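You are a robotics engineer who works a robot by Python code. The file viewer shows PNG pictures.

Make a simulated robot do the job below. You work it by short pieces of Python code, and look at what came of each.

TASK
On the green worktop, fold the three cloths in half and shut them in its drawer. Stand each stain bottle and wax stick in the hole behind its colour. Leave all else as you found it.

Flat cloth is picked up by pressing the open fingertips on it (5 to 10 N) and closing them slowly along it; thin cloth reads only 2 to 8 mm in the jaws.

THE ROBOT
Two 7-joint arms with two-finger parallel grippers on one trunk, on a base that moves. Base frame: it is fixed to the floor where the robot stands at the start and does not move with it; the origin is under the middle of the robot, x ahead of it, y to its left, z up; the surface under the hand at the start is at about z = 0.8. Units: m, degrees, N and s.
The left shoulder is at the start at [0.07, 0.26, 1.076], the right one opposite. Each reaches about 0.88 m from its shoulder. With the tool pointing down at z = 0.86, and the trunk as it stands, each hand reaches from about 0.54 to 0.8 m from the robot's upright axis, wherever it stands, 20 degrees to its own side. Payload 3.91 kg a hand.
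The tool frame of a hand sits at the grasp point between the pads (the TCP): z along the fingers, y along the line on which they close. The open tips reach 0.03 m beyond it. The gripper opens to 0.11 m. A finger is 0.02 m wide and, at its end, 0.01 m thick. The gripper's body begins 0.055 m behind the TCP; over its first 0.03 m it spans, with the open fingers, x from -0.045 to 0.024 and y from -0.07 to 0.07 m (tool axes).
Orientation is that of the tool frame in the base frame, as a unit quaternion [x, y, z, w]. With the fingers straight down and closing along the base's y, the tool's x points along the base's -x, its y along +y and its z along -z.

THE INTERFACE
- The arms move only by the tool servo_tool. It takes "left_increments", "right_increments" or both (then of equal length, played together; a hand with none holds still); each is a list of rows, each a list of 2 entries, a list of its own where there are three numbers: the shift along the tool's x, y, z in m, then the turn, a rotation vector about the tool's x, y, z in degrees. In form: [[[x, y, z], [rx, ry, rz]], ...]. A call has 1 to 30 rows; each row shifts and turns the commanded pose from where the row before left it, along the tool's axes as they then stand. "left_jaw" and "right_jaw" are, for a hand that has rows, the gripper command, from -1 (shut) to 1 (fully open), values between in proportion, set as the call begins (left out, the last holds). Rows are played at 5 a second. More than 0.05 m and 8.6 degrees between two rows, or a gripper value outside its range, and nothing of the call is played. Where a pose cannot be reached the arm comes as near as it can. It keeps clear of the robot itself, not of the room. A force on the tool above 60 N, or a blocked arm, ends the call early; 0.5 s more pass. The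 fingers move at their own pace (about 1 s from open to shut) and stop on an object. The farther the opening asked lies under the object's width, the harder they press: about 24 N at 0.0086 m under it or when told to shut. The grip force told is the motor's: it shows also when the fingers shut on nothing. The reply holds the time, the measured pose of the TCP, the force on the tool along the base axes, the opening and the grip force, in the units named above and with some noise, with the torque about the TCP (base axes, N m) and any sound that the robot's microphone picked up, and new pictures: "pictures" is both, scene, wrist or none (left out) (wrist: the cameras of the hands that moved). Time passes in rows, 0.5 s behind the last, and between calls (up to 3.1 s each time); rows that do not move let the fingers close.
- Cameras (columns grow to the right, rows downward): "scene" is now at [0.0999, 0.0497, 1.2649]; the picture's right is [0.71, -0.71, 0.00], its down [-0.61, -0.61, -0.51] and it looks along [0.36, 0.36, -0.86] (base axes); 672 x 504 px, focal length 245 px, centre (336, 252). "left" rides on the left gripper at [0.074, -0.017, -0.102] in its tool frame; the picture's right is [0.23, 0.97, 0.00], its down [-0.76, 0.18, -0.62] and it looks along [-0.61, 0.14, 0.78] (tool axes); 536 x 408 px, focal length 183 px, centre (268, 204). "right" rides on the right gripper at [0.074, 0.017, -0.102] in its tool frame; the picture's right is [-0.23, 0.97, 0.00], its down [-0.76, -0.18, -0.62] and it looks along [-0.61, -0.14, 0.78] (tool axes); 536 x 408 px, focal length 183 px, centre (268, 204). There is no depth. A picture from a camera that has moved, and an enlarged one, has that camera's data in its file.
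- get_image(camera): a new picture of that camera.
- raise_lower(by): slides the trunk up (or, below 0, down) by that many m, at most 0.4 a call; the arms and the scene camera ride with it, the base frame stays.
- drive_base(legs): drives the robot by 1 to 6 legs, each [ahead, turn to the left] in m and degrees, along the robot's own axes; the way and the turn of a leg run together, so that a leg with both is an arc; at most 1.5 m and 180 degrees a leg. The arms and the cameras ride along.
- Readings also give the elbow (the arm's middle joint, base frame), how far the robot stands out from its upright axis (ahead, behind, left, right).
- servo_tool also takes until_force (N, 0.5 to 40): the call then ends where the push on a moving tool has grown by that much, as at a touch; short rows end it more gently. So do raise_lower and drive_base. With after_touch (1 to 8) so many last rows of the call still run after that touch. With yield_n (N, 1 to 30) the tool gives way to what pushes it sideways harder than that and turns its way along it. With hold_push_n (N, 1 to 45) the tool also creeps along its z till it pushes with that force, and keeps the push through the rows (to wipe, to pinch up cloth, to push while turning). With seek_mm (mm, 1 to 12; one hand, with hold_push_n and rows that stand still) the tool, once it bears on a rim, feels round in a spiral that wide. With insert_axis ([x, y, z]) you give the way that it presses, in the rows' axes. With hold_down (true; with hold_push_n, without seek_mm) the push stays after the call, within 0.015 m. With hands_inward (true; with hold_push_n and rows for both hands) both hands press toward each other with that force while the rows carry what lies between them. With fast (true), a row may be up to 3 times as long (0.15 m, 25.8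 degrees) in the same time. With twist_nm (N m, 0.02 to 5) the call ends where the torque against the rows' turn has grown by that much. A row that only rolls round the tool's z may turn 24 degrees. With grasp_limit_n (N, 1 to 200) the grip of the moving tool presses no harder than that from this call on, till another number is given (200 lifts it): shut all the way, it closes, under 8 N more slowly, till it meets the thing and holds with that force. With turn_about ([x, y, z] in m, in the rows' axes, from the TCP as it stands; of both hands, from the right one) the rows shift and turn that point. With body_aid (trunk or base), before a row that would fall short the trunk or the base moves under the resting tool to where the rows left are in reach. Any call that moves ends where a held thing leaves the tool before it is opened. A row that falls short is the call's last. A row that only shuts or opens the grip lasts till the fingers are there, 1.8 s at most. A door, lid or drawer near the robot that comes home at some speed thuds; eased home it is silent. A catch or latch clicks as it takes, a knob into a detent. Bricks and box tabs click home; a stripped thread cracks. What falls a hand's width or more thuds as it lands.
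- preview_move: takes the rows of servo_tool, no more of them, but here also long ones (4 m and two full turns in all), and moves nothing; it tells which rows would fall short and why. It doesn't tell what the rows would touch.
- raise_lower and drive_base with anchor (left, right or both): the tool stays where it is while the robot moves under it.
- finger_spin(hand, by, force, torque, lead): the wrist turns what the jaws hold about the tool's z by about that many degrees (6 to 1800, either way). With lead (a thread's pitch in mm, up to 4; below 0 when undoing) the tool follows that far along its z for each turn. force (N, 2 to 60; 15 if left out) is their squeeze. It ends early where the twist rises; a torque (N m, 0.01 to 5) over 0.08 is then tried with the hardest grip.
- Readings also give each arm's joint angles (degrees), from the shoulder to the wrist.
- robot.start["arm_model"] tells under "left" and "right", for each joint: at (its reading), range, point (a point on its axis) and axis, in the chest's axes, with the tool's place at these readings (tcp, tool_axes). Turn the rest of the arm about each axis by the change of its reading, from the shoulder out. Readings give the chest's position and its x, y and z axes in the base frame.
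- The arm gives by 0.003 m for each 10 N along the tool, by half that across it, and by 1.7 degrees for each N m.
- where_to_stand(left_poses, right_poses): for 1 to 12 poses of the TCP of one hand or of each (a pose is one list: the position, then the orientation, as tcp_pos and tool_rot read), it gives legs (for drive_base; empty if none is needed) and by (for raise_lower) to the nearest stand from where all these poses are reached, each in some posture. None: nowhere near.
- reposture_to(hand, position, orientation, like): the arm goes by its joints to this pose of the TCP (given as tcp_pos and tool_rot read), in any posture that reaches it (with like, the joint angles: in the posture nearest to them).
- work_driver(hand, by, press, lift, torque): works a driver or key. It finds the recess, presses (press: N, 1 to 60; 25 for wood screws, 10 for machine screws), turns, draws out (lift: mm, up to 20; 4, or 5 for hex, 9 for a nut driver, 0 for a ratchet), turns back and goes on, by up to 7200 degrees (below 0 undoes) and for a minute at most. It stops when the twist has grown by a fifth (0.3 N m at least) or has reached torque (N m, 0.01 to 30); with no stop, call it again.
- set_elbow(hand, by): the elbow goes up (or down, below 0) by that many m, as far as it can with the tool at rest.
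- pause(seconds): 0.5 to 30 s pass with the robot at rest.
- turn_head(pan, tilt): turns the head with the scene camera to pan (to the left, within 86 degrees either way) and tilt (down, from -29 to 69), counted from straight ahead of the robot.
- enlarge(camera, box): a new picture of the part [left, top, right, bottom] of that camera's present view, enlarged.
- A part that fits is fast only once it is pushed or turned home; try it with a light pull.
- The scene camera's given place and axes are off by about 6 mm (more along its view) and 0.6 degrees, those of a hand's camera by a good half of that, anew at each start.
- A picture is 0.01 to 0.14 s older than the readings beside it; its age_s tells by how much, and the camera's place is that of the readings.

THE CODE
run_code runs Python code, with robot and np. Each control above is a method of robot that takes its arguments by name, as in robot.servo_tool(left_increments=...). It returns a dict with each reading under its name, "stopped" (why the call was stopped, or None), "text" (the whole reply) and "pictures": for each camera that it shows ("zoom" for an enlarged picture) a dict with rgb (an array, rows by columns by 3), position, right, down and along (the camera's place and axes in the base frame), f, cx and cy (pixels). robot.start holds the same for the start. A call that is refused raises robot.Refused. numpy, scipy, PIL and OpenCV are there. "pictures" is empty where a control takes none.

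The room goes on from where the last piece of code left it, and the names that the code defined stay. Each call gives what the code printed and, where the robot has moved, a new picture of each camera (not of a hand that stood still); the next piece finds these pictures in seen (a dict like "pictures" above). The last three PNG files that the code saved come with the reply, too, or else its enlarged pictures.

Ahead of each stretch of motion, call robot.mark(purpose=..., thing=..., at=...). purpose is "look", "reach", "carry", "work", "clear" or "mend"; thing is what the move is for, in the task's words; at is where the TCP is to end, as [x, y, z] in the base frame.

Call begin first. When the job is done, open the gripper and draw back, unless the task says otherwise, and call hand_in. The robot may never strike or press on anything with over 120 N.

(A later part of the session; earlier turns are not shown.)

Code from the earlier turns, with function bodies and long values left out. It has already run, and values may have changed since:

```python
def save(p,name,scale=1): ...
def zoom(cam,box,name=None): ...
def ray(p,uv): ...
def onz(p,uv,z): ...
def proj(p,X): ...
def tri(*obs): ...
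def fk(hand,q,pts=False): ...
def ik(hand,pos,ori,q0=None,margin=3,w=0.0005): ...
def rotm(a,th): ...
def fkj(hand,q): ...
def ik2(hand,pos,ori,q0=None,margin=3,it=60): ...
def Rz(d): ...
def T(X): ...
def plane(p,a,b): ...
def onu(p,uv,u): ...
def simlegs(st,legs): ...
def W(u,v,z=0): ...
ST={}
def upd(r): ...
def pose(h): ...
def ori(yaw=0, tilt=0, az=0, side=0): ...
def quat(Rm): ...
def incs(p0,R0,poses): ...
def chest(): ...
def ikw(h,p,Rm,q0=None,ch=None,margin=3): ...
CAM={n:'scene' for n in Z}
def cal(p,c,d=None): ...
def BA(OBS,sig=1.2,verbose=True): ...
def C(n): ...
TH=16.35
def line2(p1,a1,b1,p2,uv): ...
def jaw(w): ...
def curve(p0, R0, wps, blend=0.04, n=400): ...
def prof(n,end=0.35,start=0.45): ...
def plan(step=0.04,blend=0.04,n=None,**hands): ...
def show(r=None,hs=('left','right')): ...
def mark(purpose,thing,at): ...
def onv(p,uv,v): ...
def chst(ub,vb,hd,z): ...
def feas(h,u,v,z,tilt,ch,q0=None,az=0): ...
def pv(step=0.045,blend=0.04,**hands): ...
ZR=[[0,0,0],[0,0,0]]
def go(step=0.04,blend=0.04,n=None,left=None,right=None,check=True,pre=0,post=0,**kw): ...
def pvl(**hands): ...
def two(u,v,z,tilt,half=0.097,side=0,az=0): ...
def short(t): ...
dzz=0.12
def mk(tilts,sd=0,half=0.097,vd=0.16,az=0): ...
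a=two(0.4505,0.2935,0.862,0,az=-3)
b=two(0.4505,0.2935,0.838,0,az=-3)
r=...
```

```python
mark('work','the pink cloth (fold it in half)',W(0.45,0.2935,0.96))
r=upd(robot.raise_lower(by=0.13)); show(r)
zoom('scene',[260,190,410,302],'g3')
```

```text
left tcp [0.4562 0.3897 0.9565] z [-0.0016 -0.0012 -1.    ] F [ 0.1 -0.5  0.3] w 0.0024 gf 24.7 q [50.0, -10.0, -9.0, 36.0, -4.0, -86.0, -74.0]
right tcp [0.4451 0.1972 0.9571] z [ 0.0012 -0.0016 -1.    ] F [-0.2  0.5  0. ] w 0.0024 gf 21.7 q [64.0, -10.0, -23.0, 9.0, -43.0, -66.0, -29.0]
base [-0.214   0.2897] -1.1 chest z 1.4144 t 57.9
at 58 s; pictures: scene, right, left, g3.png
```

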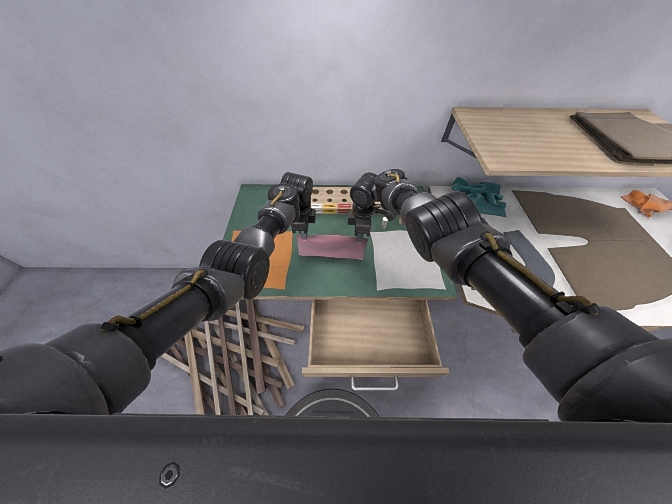

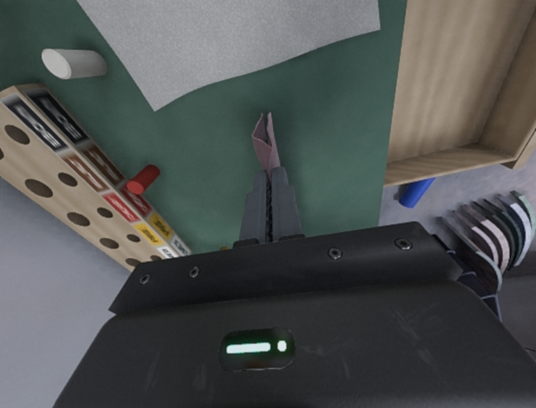

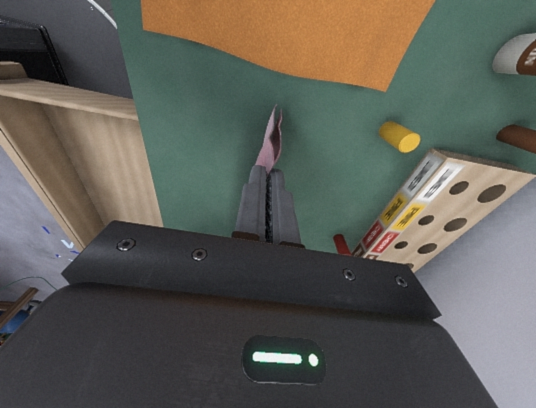

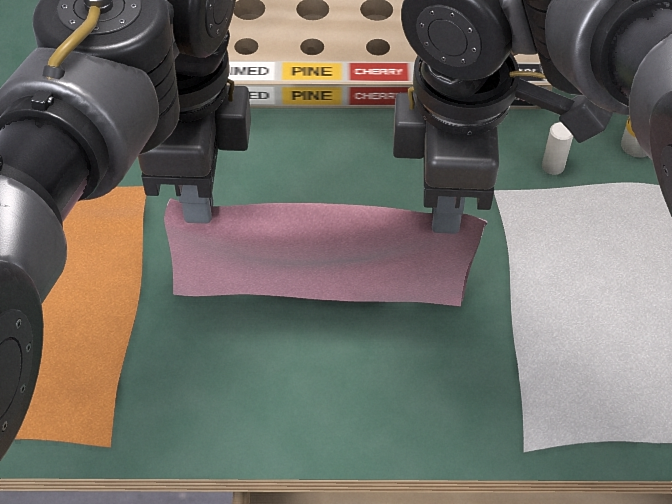

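```python
CAM['g3']='scene'
print('bottom corners',T(onu(C('g3'),(174,295),0.457)),T(onu(C('g3'),(461,305),0.443)))
def twot(u,v,z,tilt,half=0.0966,side=0,az=0):
    # pose pair given by the fingertip ends
    a,b=two(u,v,z,tilt,half,side,az)
    return (a[0]-0.03*a[1][:,2],a[1]),(b[0]-0.03*b[1][:,2],b[1])
carry=[twot(0.42,0.28,0.948,12,az=-2),twot(0.30,0.18,0.945,27),twot(0.262,0.16,0.92,28),twot(0.262,0.16,0.835,22)]
lay=[twot(0.20,0.16,0.775,15),twot(0.122,0.16,0.712,6)]
print(short(pvl(left=[s[0] for s in carry+lay],right=[s[1] for s in carry+lay])))
mark('carry','the folded pink cloth into the drawer',W(0.122,0.16,0.742))
r=go(left=[s[0] for s in carry],right=[s[1] for s in carry],step=0.028)
zoom('scene',[280,260,470,402],'g4')
```

```text
bottom corners [0.457  0.4237 0.8106] [0.443  0.1748 0.817 ]
every row is in reach
left tcp [0.2495 0.2576 0.8629] z [ 0.3727 -0.0042 -0.9279] F [ 0.6 -0.6  0.1] w 0.0024 gf 24.0 q [21.0, -1.0, -61.0, 78.0, 7.0, -79.0, -35.0]
right tcp [0.2496 0.064  0.8626] z [ 0.3771 -0.0007 -0.9262] F [ 0.1  0.7 -0.3] w 0.0024 gf 21.5 q [10.0, 23.0, -29.0, 96.0, -40.0, -69.0, -18.0]
base [-0.214   0.2897] -1.1 chest z 1.4152 t 63.4
at 64 s; pictures: scene, right, left, g4.png
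```

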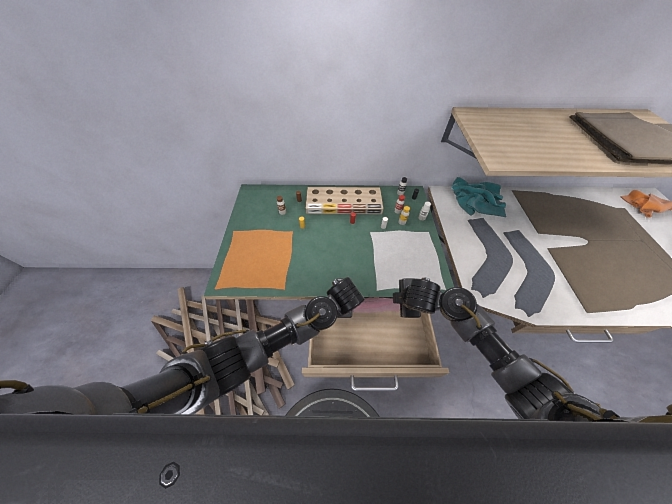

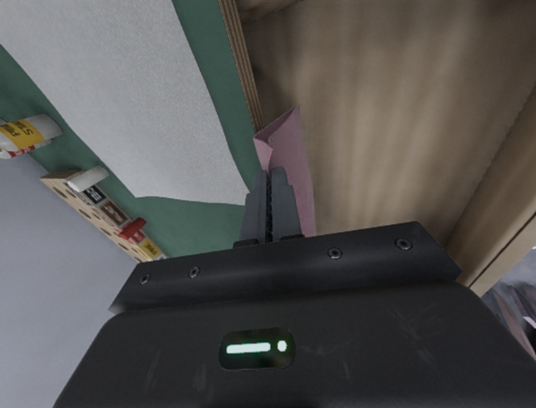

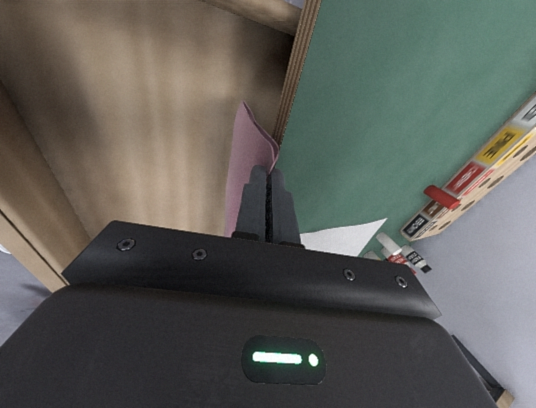

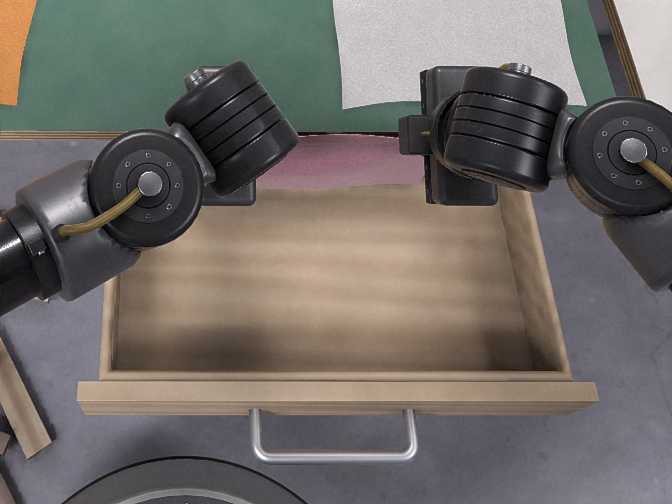

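```python
lay=[twot(0.252,0.16,0.818,21),twot(0.19,0.16,0.768,14),twot(0.120,0.16,0.713,6)]
r=go(left=[s[0] for s in lay],right=[s[1] for s in lay],step=0.014)
zoom('scene',[295,285,455,405],'g5')
```

```text
left tcp [0.117  0.2561 0.7422] z [ 0.1107  0.0057 -0.9938] F [-0.1 -0.2  0.1] w 0.0024 gf 24.1 q [9.0, -5.0, -57.0, 65.0, 2.0, -70.0, -34.0]
right tcp [0.117  0.0633 0.7432] z [ 0.0999  0.     -0.995 ] F [0.  0.4 0.2] w 0.0024 gf 22.2 q [2.0, 23.0, -36.0, 85.0, -36.0, -62.0, -19.0]
base [-0.214   0.2897] -1.1 chest z 1.4152 t 67.6
at 68 s; pictures: scene, right, left, g5.png
```

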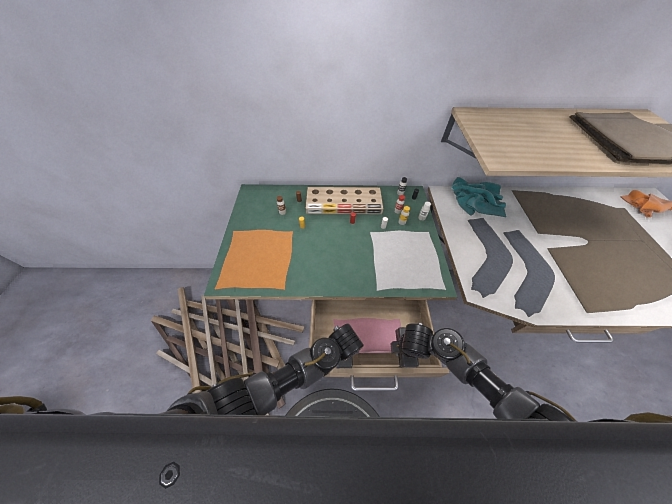

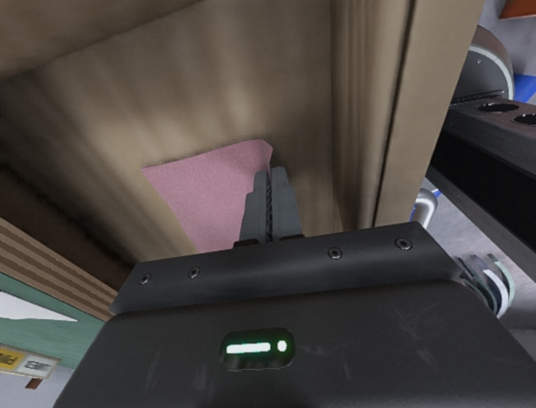

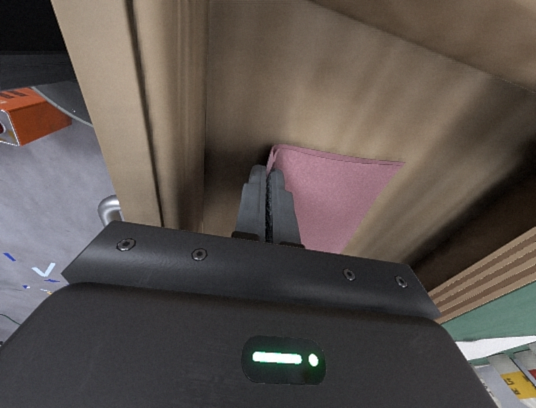

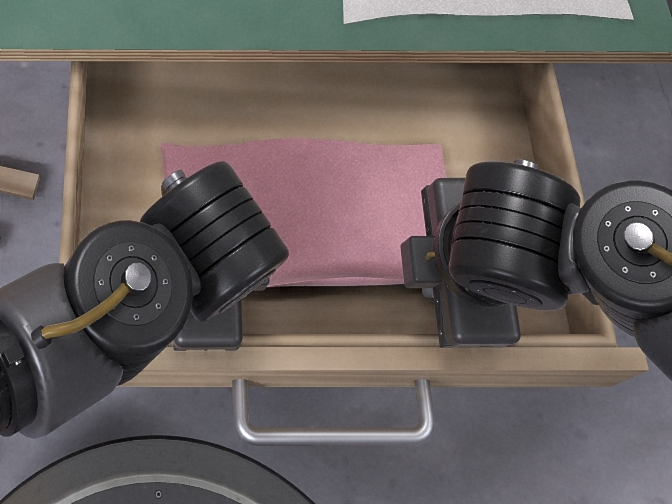

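```python
CAM['g5']='scene'
Lc=cal(seen['left'],'left');Rc=cal(seen['right'],'right')
for X,e in (tri((C('g5'),(163,144)),(Lc,(406,162))),tri((C('g5'),(442,144)),(Rc,(142,168)))): print(T(X),e)
mark('clear','the pink cloth',W(0.17,0.16,0.86))
up=[twot(0.115,0.16,0.735,6),twot(0.125,0.16,0.79,8),twot(0.20,0.16,0.85,12)]
r=go(left=[s[0] for s in up],right=[s[1] for s in up],step=0.03,pre=1,left_jaw=jaw(0.03),right_jaw=jaw(0.03))
zoom('scene',[295,285,455,405],'g6')
```

```text
[0.2403 0.2878 0.7064] [0.0015, 0.0015]
[0.2393 0.0368 0.7063] [0.0005, 0.0005]
left tcp [0.1942 0.2576 0.8802] z [ 0.2073 -0.0014 -0.9783] F [ 0.  -0.2  0.1] w 0.0304 gf 0.0 q [14.0, -3.0, -52.0, 87.0, 0.0, -91.0, -36.0]
right tcp [0.1931 0.0631 0.8801] z [ 0.212   0.0027 -0.9773] F [-0.  -0.1  0.1] w 0.0304 gf 0.0 q [1.0, -4.0, 12.0, 102.0, -72.0, -91.0, -31.0]
base [-0.214   0.2897] -1.1 chest z 1.4154 t 70.8
at 71 s; pictures: scene, right, left, g6.png
```

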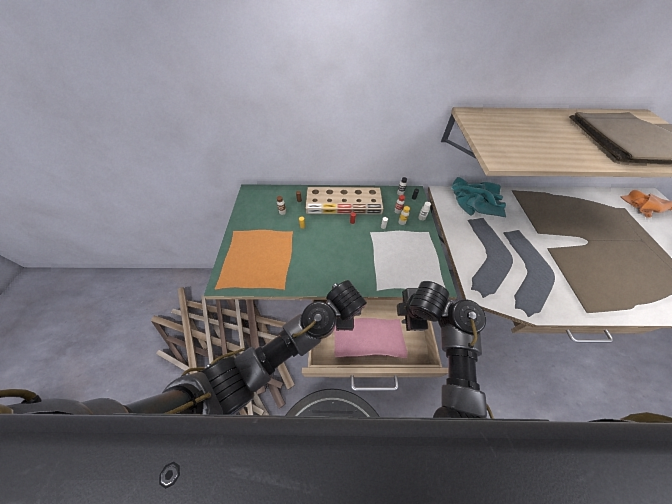

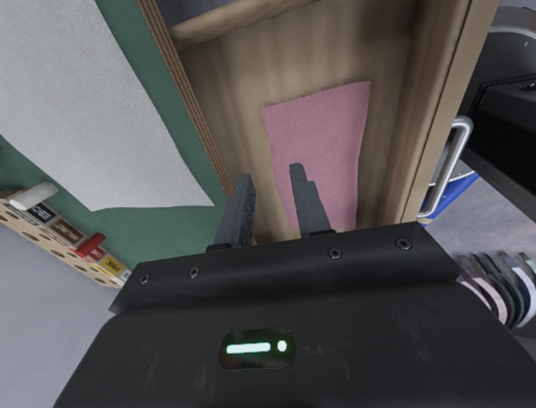

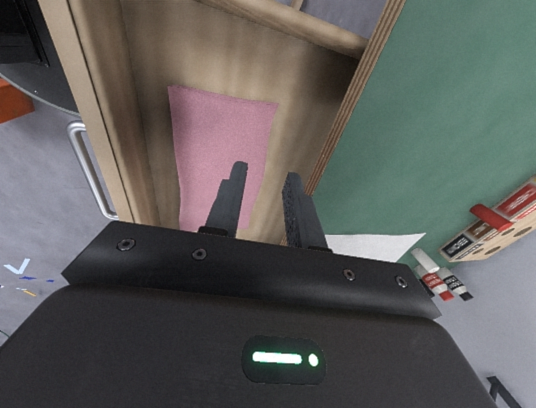

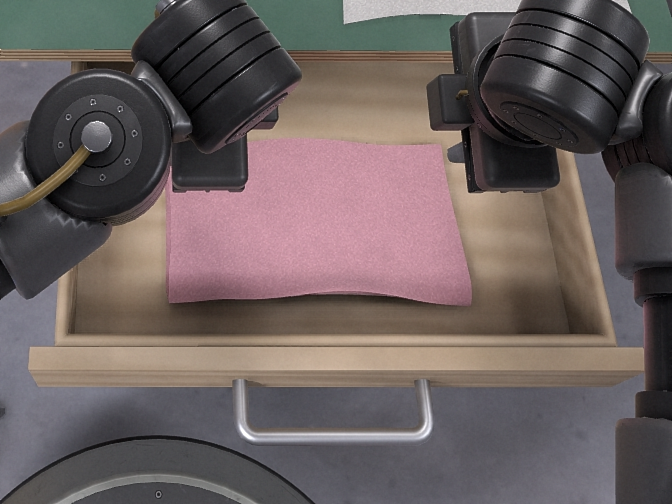

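```python
CAM['g6']='scene'
Lc=cal(seen['left'],'left');Rc=cal(seen['right'],'right')
for X,e in (tri((C('g6'),(168,303)),(Lc,(167,86))),tri((C('g6'),(472,305)),(Rc,(371,81)))): print(T(X),e)
zoom('left',[150,65,300,179],'g7'); zoom('right',[245,60,395,174],'g8')
```

```text
[0.105  0.282  0.7135] [0.0004, 0.0004]
[0.1034 0.0335 0.7089] [0.0004, 0.0004]
at 71 s; pictures: g7.png, g8.png
```

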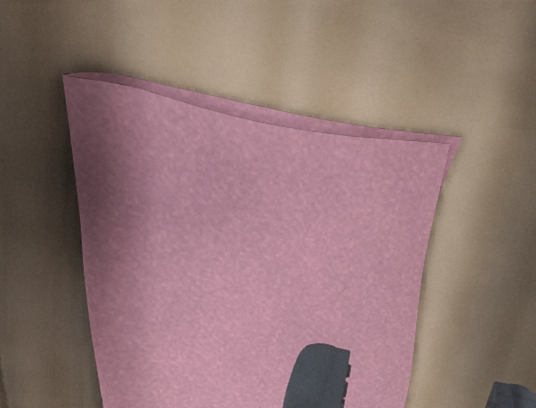

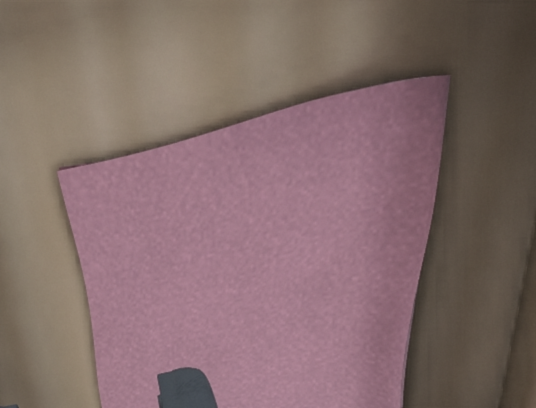

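```python
def vmap(ps,ub,vb,hd,cz):
    c,A=chest(); c2,A2=chst(ub,vb,hd,cz); M=A@A2.T
    return [(c+M@(p-c2),M@Rm) for p,Rm in ps]
def pvv(seq,stand):
    return short(pvl(left=vmap([s[0] for s in seq],*stand),right=vmap([s[1] for s in seq],*stand)))
wh=(0.450,0.002,1.2)
def layseq(zf): return [twot(0.262,0.16,0.92,28),twot(0.262,0.16,zf+0.13,22),twot(0.19,0.16,zf+0.062,14),twot(0.120,0.16,zf+0.007,6),twot(0.125,0.16,0.79,8),twot(0.20,0.16,0.85,12)]
seq=[two(0.40,0.01,0.93,10),two(wh[0],wh[1],0.832+0.125,0,az=wh[2]),twot(0.42,0.015,0.948,12),twot(0.30,0.14,0.945,27)]+layseq(0.712)
for stand in [(-0.12,0.262,-18,1.415),(-0.14,0.267,-18,1.415),(-0.13,0.262,-14,1.415),(-0.13,0.262,-22,1.415),(-0.15,0.262,-16,1.415)]:
    print(stand,pvv(seq,stand))
```

```text
(-0.12, 0.262, -18, 1.415) every row is in reach
(-0.14, 0.267, -18, 1.415) every row is in reach
(-0.13, 0.262, -14, 1.415) every row is in reach
(-0.13, 0.262, -22, 1.415) every row is in reach
(-0.15, 0.262, -16, 1.415) every row is in reach
at 71 s; pictures: scene
```

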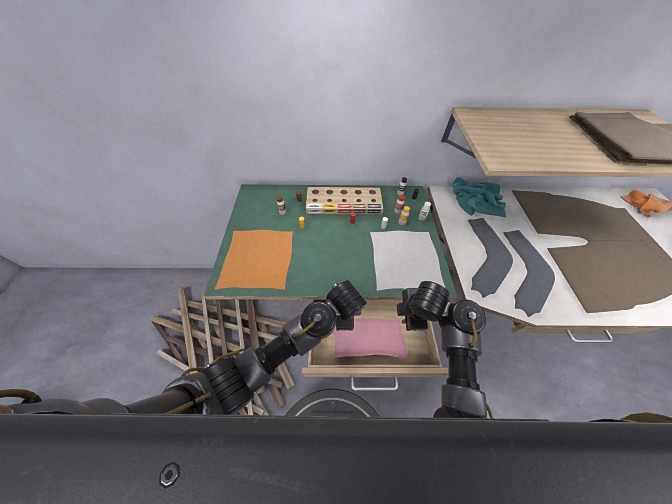

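```python
og=(0.4515,0.584,0.0)
seqo=[two(0.40,0.55,0.93,10),two(og[0],og[1],0.832+0.125,0,az=og[2])]
for hd in (16,20,24): print(hd,pvv(seqo,(-0.12,0.263,hd,1.415)))
def bstate():
    b=ST['robot x, y, heading']; t=T(np.r_[b[:2],0]); return np.array([t[0],t[1],b[2]-TH])
legs=[[0.02,-17.0],[0.078,0]]
print(simlegs(bstate(),legs))
mark('reach','the white cloth',W(0.45,0.002,0.832))
r=upd(robot.drive_base(legs=legs)); show(r)
```

```text
16 right hand would fall short: row 2 (row 2: the arm would meet the robot's body; short by 0.022 m and 3.0 degrees; the last pose is in reach with the trunk moved by -0.15 m; with body_aid the robot looks for a place from which the rows are in reach)
20 every row is in reach
24 every row is in reach
[ -0.1202   0.2622 -18.05  ]
left tcp [0.2561 0.1094 0.8805] z [ 0.1994 -0.0648 -0.9778] F [-0.3 -0.   0.6] w 0.0304 gf 0.3 q [14.0, -3.0, -52.0, 87.0, 0.0, -90.0, -36.0]
right tcp [ 0.1971 -0.0755  0.8808] z [ 0.2034 -0.0655 -0.9769] F [-0.1  0.1  0.1] w 0.0304 gf 0.1 q [1.0, -3.0, 11.0, 102.0, -71.0, -91.0, -31.0]
base [-0.1222  0.2663] -18.5 chest z 1.4155 t 73.4
at 73 s; pictures: scene, right, left
```

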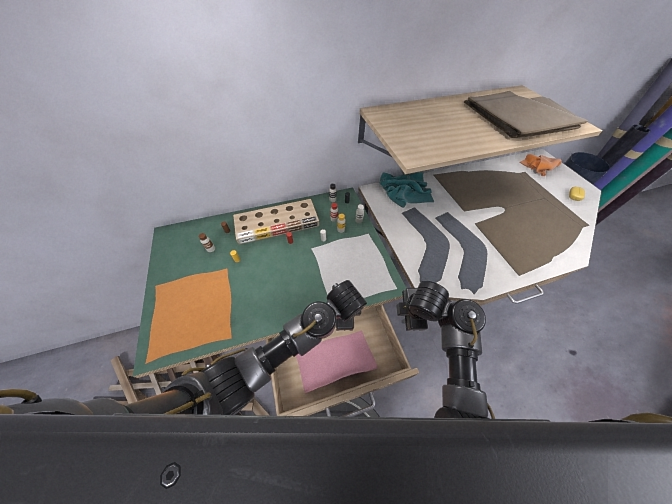

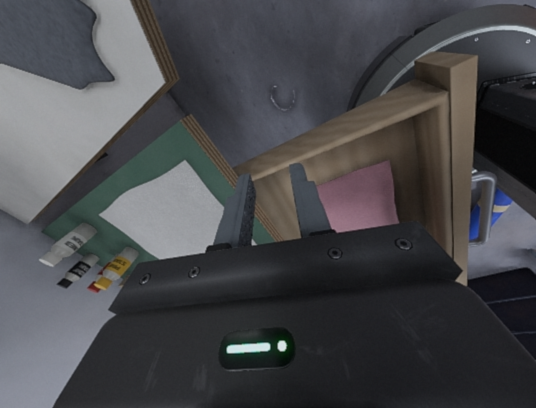

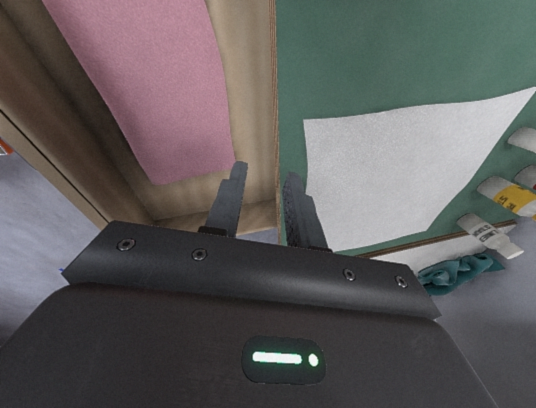

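```python
Lc=cal(seen['left'],'left');Rc=cal(seen['right'],'right')
print([T(onz(Lc,uv,0.803))[:2] for uv in [(304,119.5),(535,87)]],[T(onz(Rc,uv,0.803))[:2] for uv in [(185,160),(98,215)]])
wh=(0.4505,0.003,1.0)
a=two(0.38,0.003,0.945,10,az=-4); b=two(wh[0],wh[1],0.970,0,az=wh[2])
r=go(left=[a[0],b[0]],right=[a[1],b[1]],step=0.04,left_jaw=jaw(0.04),right_jaw=jaw(0.04))
Lc=cal(robot.get_image(camera='left')['pictures']['left'],'left')
```

```text
[array([0.3101, 0.1322]), array([0.5773, 0.1322])] [array([ 0.3147, -0.1191]), array([ 0.5912, -0.1182])]
left tcp [0.4499 0.0988 0.9693] z [ 0.0004  0.0028 -1.    ] F [0.2 0.2 0.1] w 0.0404 gf 0.1 q [46.0, -14.0, -10.0, 44.0, -58.0, -93.0, 4.0]
right tcp [ 0.4537 -0.094   0.969 ] z [-0.0032 -0.0024 -1.    ] F [0.  0.1 0. ] w 0.0404 gf 0.1 q [52.0, -3.0, -6.0, 36.0, -48.0, -86.0, -56.0]
base [-0.1224  0.2663] -18.5 chest z 1.4157 t 76.9
at 77 s; pictures: scene, right, left
```

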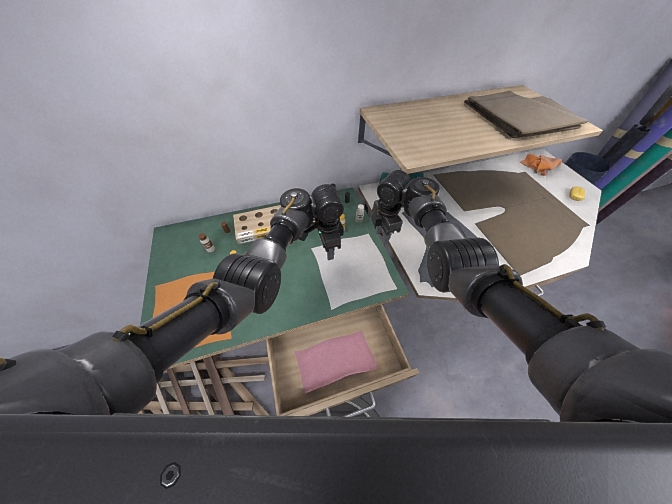

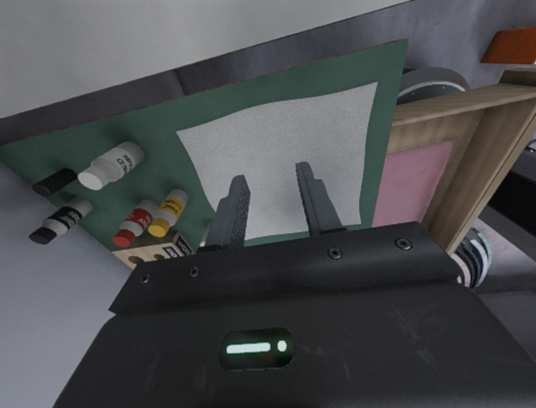

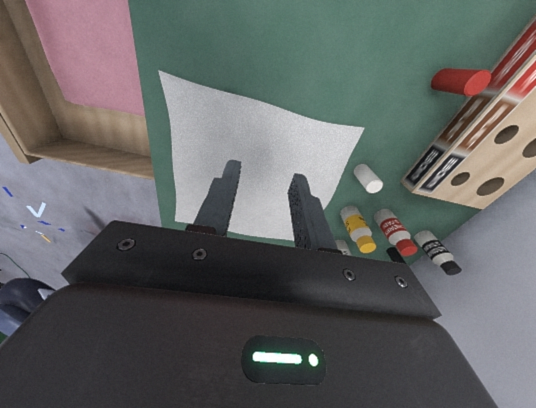

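```python
Lc=cal(seen['left'],'left');Rc=cal(seen['right'],'right')
print([T(onz(Lc,uv,0.803))[:2] for uv in [(159,70.5),(365,127)]],[T(onz(Rc,uv,0.803))[:2] for uv in [(378,82),(176,131.5)]])
seq=[two(wh[0],wh[1],0.957,0,az=wh[2]),twot(0.42,0.015,0.948,12),twot(0.30,0.14,0.945,27)]+layseq(0.712)
t=short(pvl(left=[s[0] for s in seq],right=[s[1] for s in seq])); print(t)
r=upd(robot.raise_lower(by=-0.132)); show(r)
r=upd(robot.servo_tool(left_increments=[ZR]*7,right_increments=[ZR]*7,hold_push_n=7)); show(r)
```

```text
[array([0.3106, 0.1314]), array([0.5824, 0.1339])] [array([ 0.3128, -0.1198]), array([ 0.5867, -0.1194])]
every row is in reach
left tcp [0.4503 0.0995 0.8373] z [ 0.002  0.004 -1.   ] F [ 0.1  0.2 -0.1] w 0.0404 gf 0.2 q [46.0, -14.0, -10.0, 44.0, -58.0, -93.0, 4.0]
right tcp [ 0.4537 -0.0938  0.8374] z [-0.0016 -0.0012 -1.    ] F [-0.2  0.3  0.2] w 0.0404 gf 0.0 q [52.0, -2.0, -6.0, 36.0, -48.0, -86.0, -56.0]
base [-0.1223  0.2663] -18.5 chest z 1.2829 t 79.1
left tcp [0.4503 0.099  0.8317] z [ 0.0032  0.0024 -1.    ] F [0.  1.2 8.1] w 0.0404 gf 0.1 q [46.0, -13.0, -12.0, 43.0, -56.0, -91.0, 3.0]
right tcp [ 0.4536 -0.094   0.8312] z [-0.0004 -0.0028 -1.    ] F [-1.1  0.2  7.2] w 0.0404 gf 0.0 q [52.0, -2.0, -7.0, 34.0, -47.0, -84.0, -57.0]
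base [-0.1223  0.2663] -18.5 chest z 1.2829 t 80.7
at 81 s; pictures: scene, right, left
```

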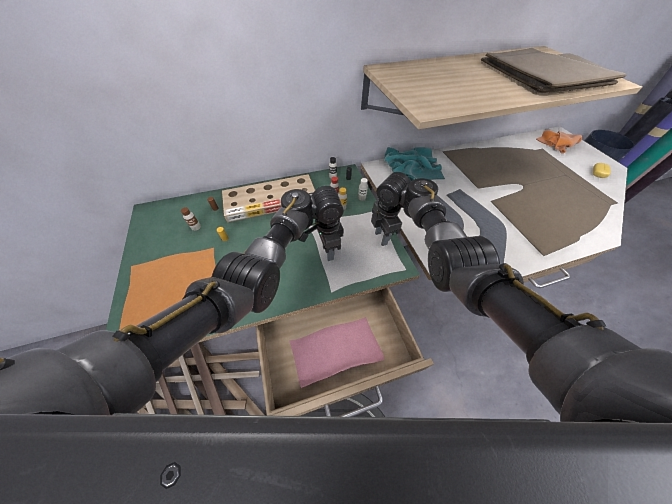

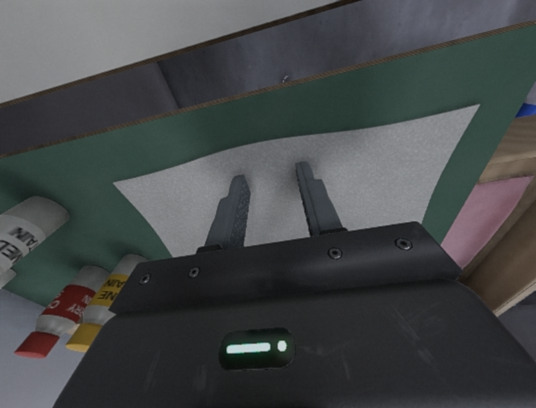

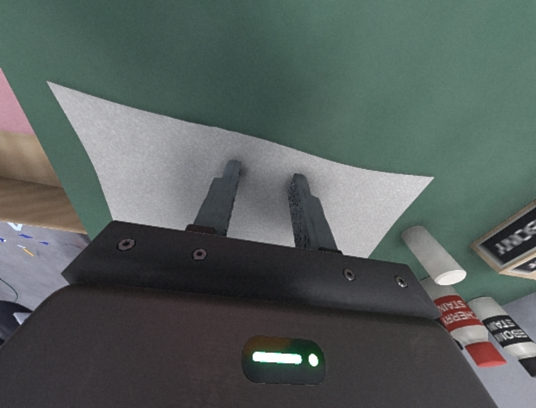

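```python
mark('work','the white cloth (pinch its middle line and fold it in half)',W(0.45,0.003,0.96))
r=upd(robot.servo_tool(left_increments=[ZR]*5,right_increments=[ZR]*5,hold_push_n=7,left_jaw=-1,right_jaw=-1,grasp_limit_n=20)); show(r)
if 0.0012<ST['left_grip_width']<0.008 and 0.0012<ST['right_grip_width']<0.008:
    r=upd(robot.raise_lower(by=0.133)); show(r)
zoom('scene',[285,195,435,307],'g9')
```

```text
left tcp [0.4502 0.0988 0.8317] z [ 0.0016  0.0012 -1.    ] F [-0.7  0.9  8.3] w 0.0024 gf 23.9 q [46.0, -13.0, -12.0, 43.0, -56.0, -91.0, 3.0]
right tcp [ 0.454  -0.0936  0.8313] z [ 0.0024 -0.0032 -1.    ] F [ 1.1 -0.7  5.4] w 0.0024 gf 24.5 q [52.0, -2.0, -7.0, 34.0, -47.0, -84.0, -57.0]
base [-0.1223  0.2663] -18.5 chest z 1.2828 t 83.3
left tcp [0.4511 0.0991 0.9597] z [-0.0016 -0.0012 -1.    ] F [-0.1 -0.7  0.2] w 0.0024 gf 24.1 q [46.0, -13.0, -12.0, 43.0, -56.0, -90.0, 3.0]
right tcp [ 0.454  -0.0936  0.9591] z [-0.0028  0.0004 -1.    ] F [-0.4  0.9  0. ] w 0.0024 gf 23.9 q [52.0, -2.0, -7.0, 34.0, -46.0, -84.0, -57.0]
base [-0.1223  0.2663] -18.5 chest z 1.4161 t 85.6
at 86 s; pictures: scene, right, left, g9.png
```

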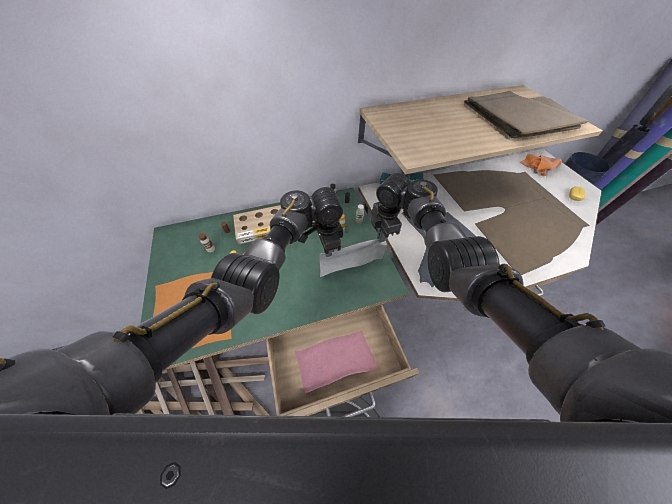

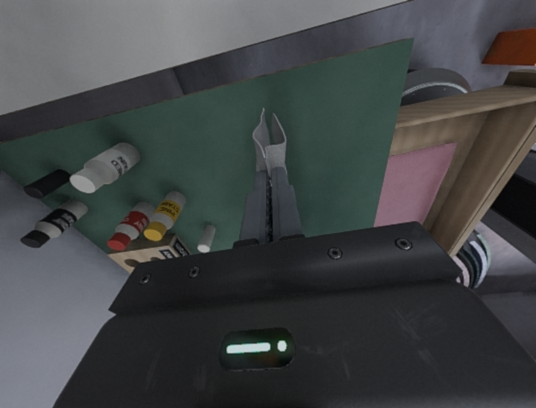

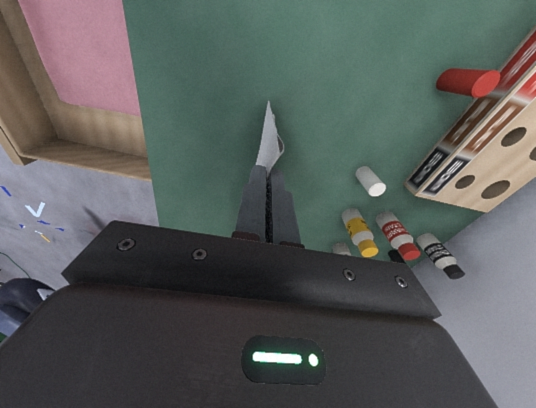

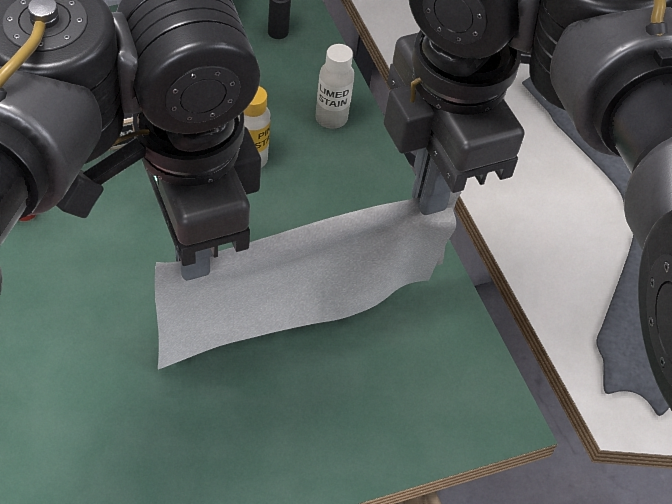

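```python
zoom('right',[220,90,330,174],'h0')
mark('carry','the folded white cloth into the drawer',W(0.14,0.16,0.756))
carry=[twot(0.42,0.012,0.945,12),twot(0.30,0.14,0.943,27),twot(0.265,0.16,0.92,28),twot(0.267,0.16,0.84,22)]
r=go(left=[s[0] for s in carry],right=[s[1] for s in carry],step=0.028)
```

```text
left tcp [0.2551 0.2563 0.8697] z [ 0.3735  0.0026 -0.9276] F [ 0.1 -0.4 -0.1] w 0.0024 gf 23.8 q [67.0, -2.0, -134.0, 102.0, -68.0, -48.0, 131.0]
right tcp [0.2554 0.064  0.8682] z [ 0.3765 -0.0054 -0.9264] F [-0.1  0.4 -0.3] w 0.0024 gf 23.9 q [10.0, 13.0, -45.0, 98.0, -23.0, -75.0, -38.0]
base [-0.1223  0.2663] -18.5 chest z 1.4157 t 93.5
at 94 s; pictures: scene, right, left, h0.png
```

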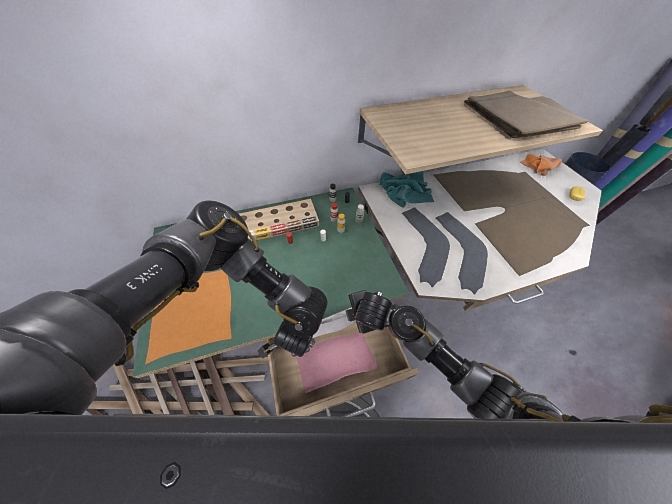

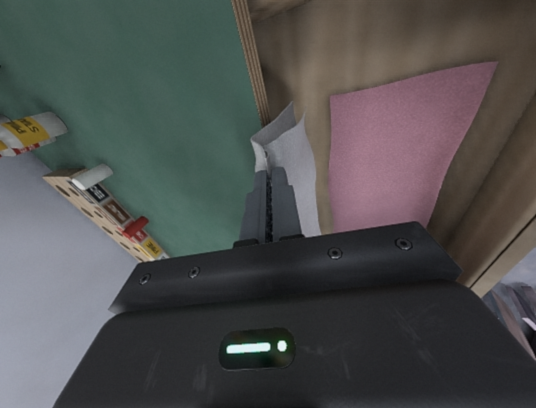

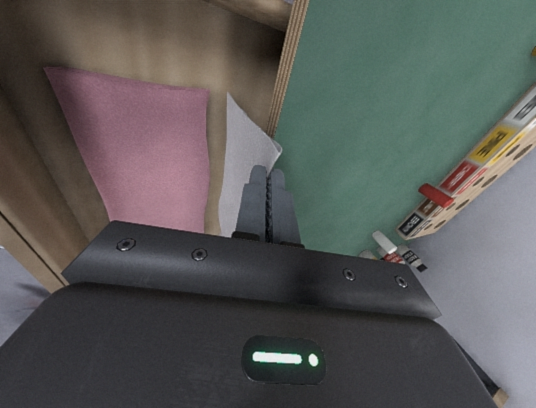

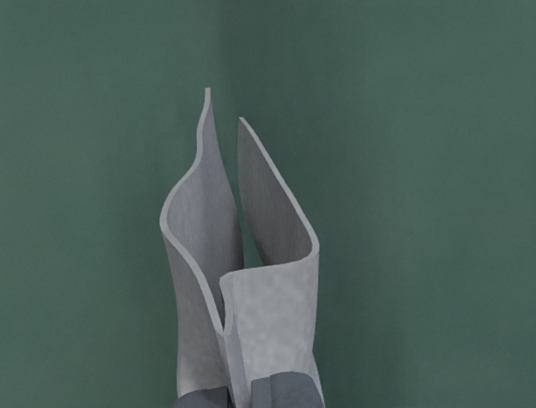

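```python
lay=[twot(0.260,0.16,0.820,21),twot(0.20,0.16,0.775,14),twot(0.138,0.16,0.727,6)]
up=[twot(0.133,0.16,0.748,6),twot(0.14,0.16,0.79,8),twot(0.20,0.16,0.85,12)]
print(short(pvl(left=[s[0] for s in lay+up],right=[s[1] for s in lay+up])))
r=go(left=[s[0] for s in lay],right=[s[1] for s in lay],step=0.013)
zoom('left',[240,100,420,237],'h1');zoom('right',[120,100,300,237],'h2')
```

```text
every row is in reach
left tcp [0.1347 0.2569 0.7565] z [ 0.1042  0.0008 -0.9946] F [ 0.1 -0.6  0. ] w 0.0024 gf 24.3 q [46.0, 4.0, -125.0, 86.0, -50.0, -48.0, 100.0]
right tcp [0.1344 0.0639 0.7575] z [ 0.1031  0.0023 -0.9947] F [ 0.1  0.7 -0.2] w 0.0024 gf 23.8 q [1.0, 14.0, -45.0, 88.0, -26.0, -71.0, -38.0]
base [-0.1223  0.2663] -18.5 chest z 1.4162 t 97.9
at 98 s; pictures: scene, right, left, h1.png, h2.png
```

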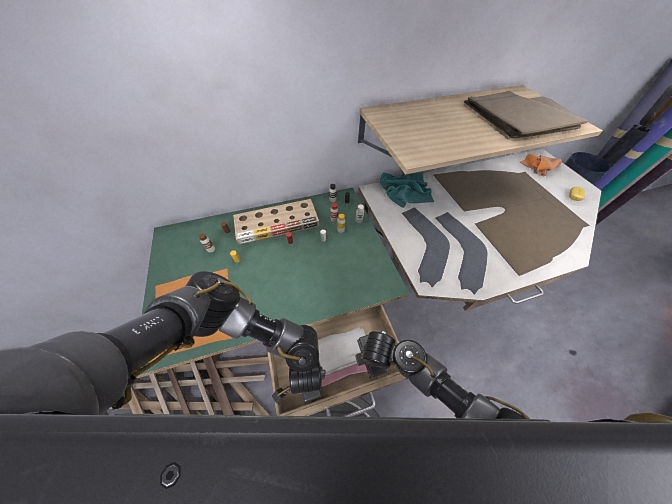

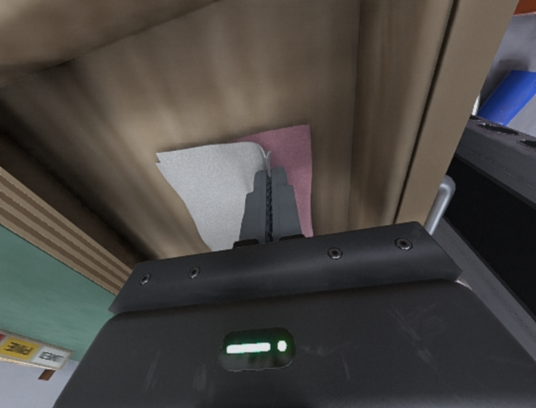

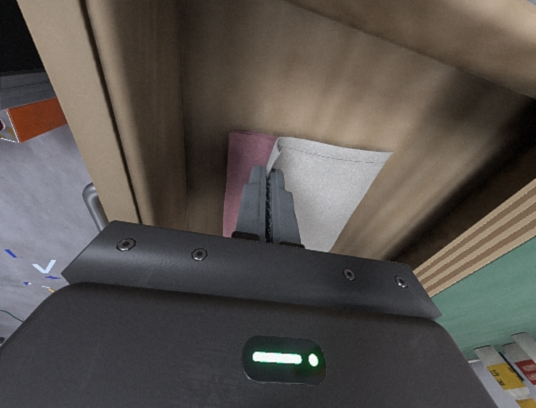

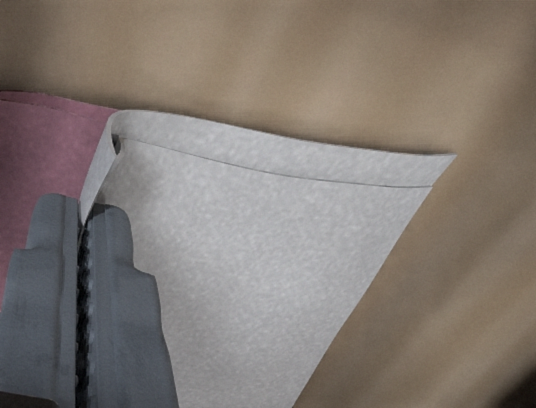

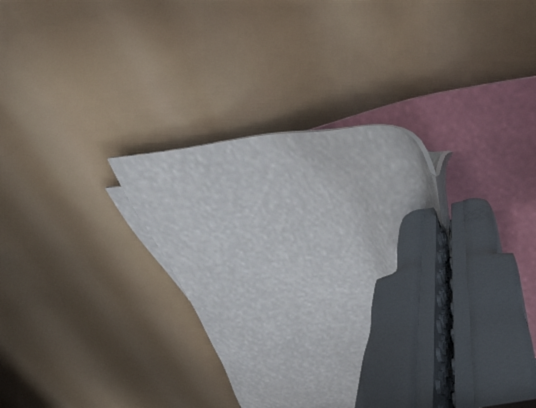

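```python
mark('clear','the white cloth',W(0.19,0.16,0.88))
up=[twot(0.131,0.16,0.748,6),twot(0.138,0.16,0.79,8),twot(0.20,0.17,0.855,12)]
r=go(left=[s[0] for s in up],right=[s[1] for s in up],step=0.03,pre=1,left_jaw=jaw(0.032),right_jaw=jaw(0.032))
zoom('scene',[270,310,410,415],'h3');zoom('left',[150,55,310,177],'h4'); zoom('right',[225,55,385,177],'h5')
```

```text
left tcp [0.1942 0.2664 0.8845] z [ 0.2029 -0.0023 -0.9792] F [-0.   0.3  0. ] w 0.032 gf 0.0 q [64.0, 2.0, -126.0, 110.0, -73.0, -46.0, 133.0]
right tcp [0.1946 0.0732 0.8848] z [ 0.2026  0.0053 -0.9793] F [-0.3 -0.  -0.1] w 0.0324 gf 0.1 q [-3.0, 1.0, -23.0, 106.0, -40.0, -91.0, -46.0]
base [-0.1223  0.2663] -18.5 chest z 1.416 t 100.6
at 101 s; pictures: scene, right, left, h3.png, h4.png, h5.png
```

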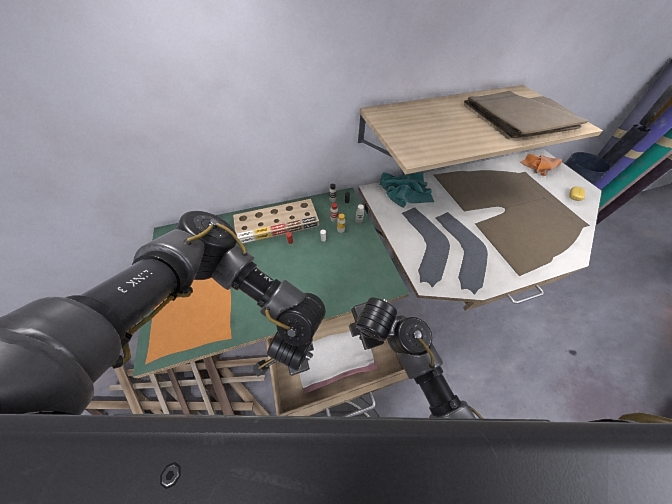

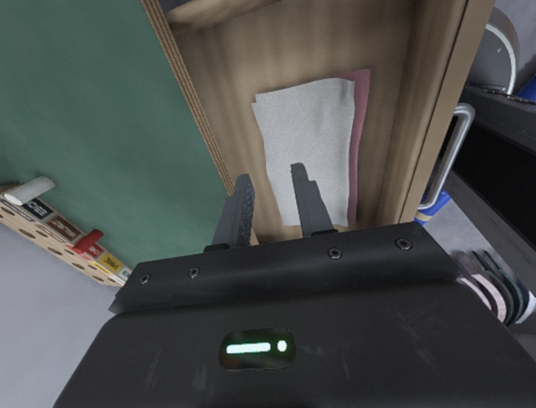

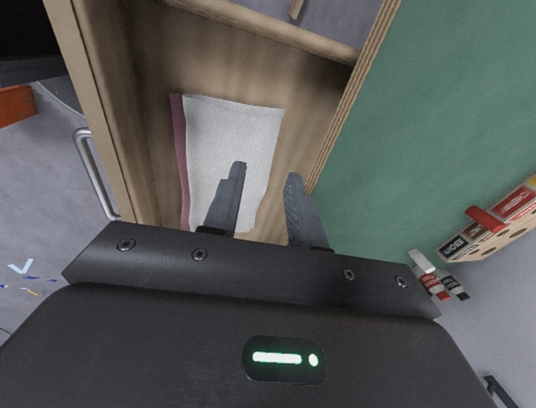

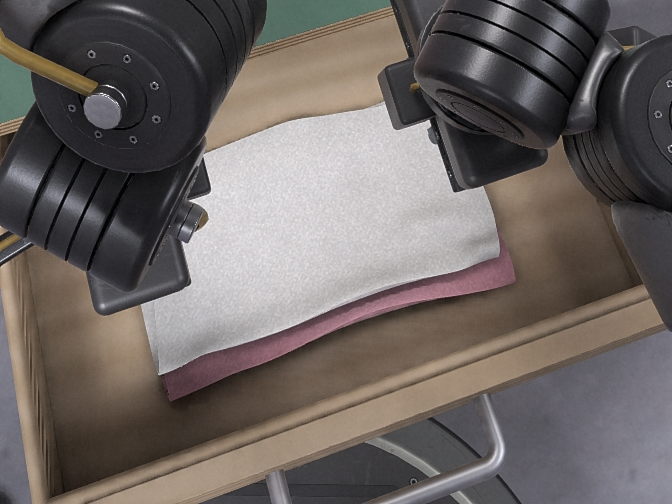

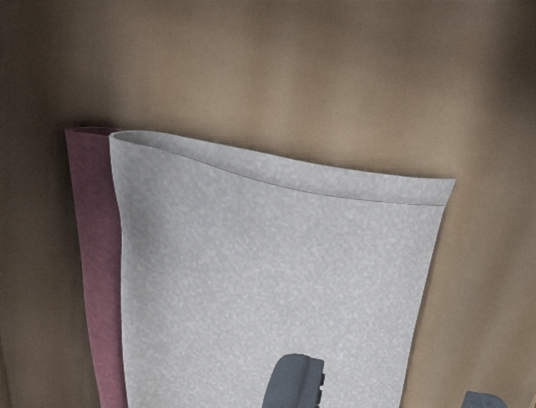

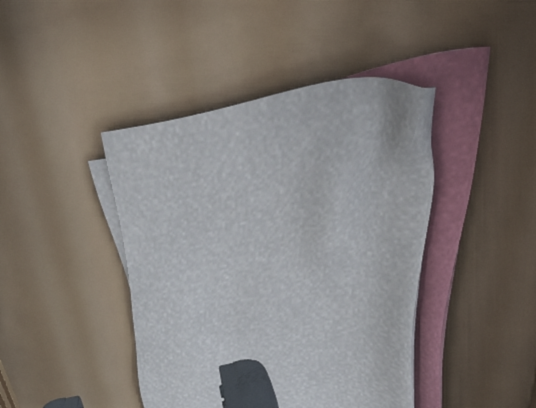

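```python
CAM.update(h3='scene',h4='left',h5='right')
for X,e in (tri((C('h3'),(159,374)),(C('h4'),(110,136))),tri((C('h3'),(499,257)),(C('h5'),(435,88)))): print(T(X),e)
print('edges',T(onz(C('h4'),(455,179),0.706)),T(onz(C('h4'),(444,205),0.708)),T(onz(C('h5'),(102,132),0.708)),T(onz(C('h5'),(88,161),0.706)))
n,o=plane(C('h3'),(300,322),(380,293))
for uv in [(122,300),(125,400)]:
    oo,d=ray(C('h4'),uv); print('fold',T(oo+d*((o-oo)@n)/(d@n)))
b0=bstate()
def carried(h,hd):
    # present pose of a hand after the base has turned to hd
    p,Rm=pose(h); c,A=chest(); c2,A2=chst(b0[0],b0[1],hd,c[2]); M=A2@A.T
    return c2+M@(p-c),M@Rm
for hd in (19,22,25):
    seqo=[two(0.36,0.55,0.94,10,az=10),two(og[0],og[1],0.97,0,az=og[2]),two(og[0],og[1],0.955,0,az=og[2])]
    print(hd,T(carried('left',hd)[0]),T(carried('right',hd)[0]),pvv(seqo,(b0[0],b0[1],hd,1.416)))
```

```text
[0.1211 0.2842 0.7194] [0.0005, 0.0005]
[0.1204 0.0405 0.7149] [0.0, 0.0]
edges [0.2533 0.2921 0.706 ] [0.2508 0.2817 0.708 ] [0.2433 0.0308 0.708 ] [0.253  0.0402 0.706 ]
fold [0.1223 0.2252 0.7205]
fold [0.1221 0.1799 0.7245]
19 [0.1289 0.4597 0.8846] [0.2466 0.3065 0.8849] right hand would fall short: row 1, 2, 3 (row 1: the arm would meet the robot's body; short by 0.03 m and 4.0 degrees)
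22 [0.1184 0.4725 0.8846] [0.244  0.3258 0.8849] left hand would fall short: row 2, 3 (row 2: joint 3 at its end (1 is at the shoulder); short by 0.007 m and 1.0 degrees)
25 [0.1073 0.4849 0.8846] [0.2404 0.3448 0.8849] left hand would fall short: row 2, 3 (row 2: joint 3 at its end (1 is at the shoulder); short by 0.019 m and 2.0 degrees)
at 101 s; pictures: scene
```

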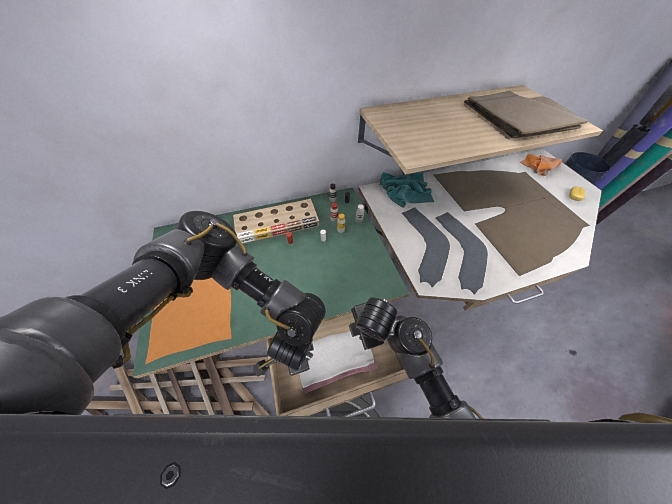

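```python
mark('reach','the orange cloth',W(0.4515,0.584,0.832))
r=upd(robot.drive_base(legs=[[0,40.5]])); show(r)
b=two(og[0],og[1],0.970,0,az=og[2]); c_=two(og[0],og[1],0.957,0,az=og[2])
for nm,mid in [('direct',[]),('a',[two(0.36,0.55,0.94,10,az=10)]),('low',[two(0.38,0.56,0.885,12,az=8)]),('lowtilt',[two(0.40,0.56,0.885,25,az=8)]),('side',[two(0.38,0.56,0.90,15,az=5,side=10)])]:
    s=mid+[b,c_]
    print(nm,short(pvl(left=[x[0] for x in s],right=[x[1] for x in s])))
```

```text
left tcp [0.1157 0.4742 0.885 ] z [ 0.1557  0.1317 -0.979 ] F [-0.4  0.2  0. ] w 0.032 gf 0.0 q [64.0, 2.0, -126.0, 110.0, -74.0, -46.0, 133.0]
right tcp [0.243  0.3275 0.8841] z [ 0.1514  0.1369 -0.9789] F [-0.1 -0.2  0.2] w 0.0324 gf 0.1 q [-3.0, 1.0, -23.0, 106.0, -40.0, -91.0, -46.0]
base [-0.1251  0.2624] 22.6 chest z 1.4161 t 103.0
direct left hand would fall short: row 1, 2 (row 1: joint 3 at its end (1 is at the shoulder); short by 0.014 m and 1.0 degrees) || right hand would fall short: row 1, 2 (row 1: the arm would meet the robot's body; short by 0.077 m and 11.0 degrees)
a left hand would fall short: row 2, 3 (row 2: joint 3 at its end (1 is at the shoulder); short by 0.011 m and 1.0 degrees)
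low left hand would fall short: row 2, 3 (row 2: joint 3 at its end (1 is at the shoulder); short by 0.015 m and 2.0 degrees)
lowtilt left hand would fall short: row 2, 3 (row 2: joint 3 at its end (1 is at the shoulder); short by 0.01 m and 2.0 degrees)
side left hand would fall short: row 2, 3 (row 2: joint 3 at its end (1 is at the shoulder); short by 0.012 m and 2.0 degrees)
at 103 s; pictures: scene, right, left
```

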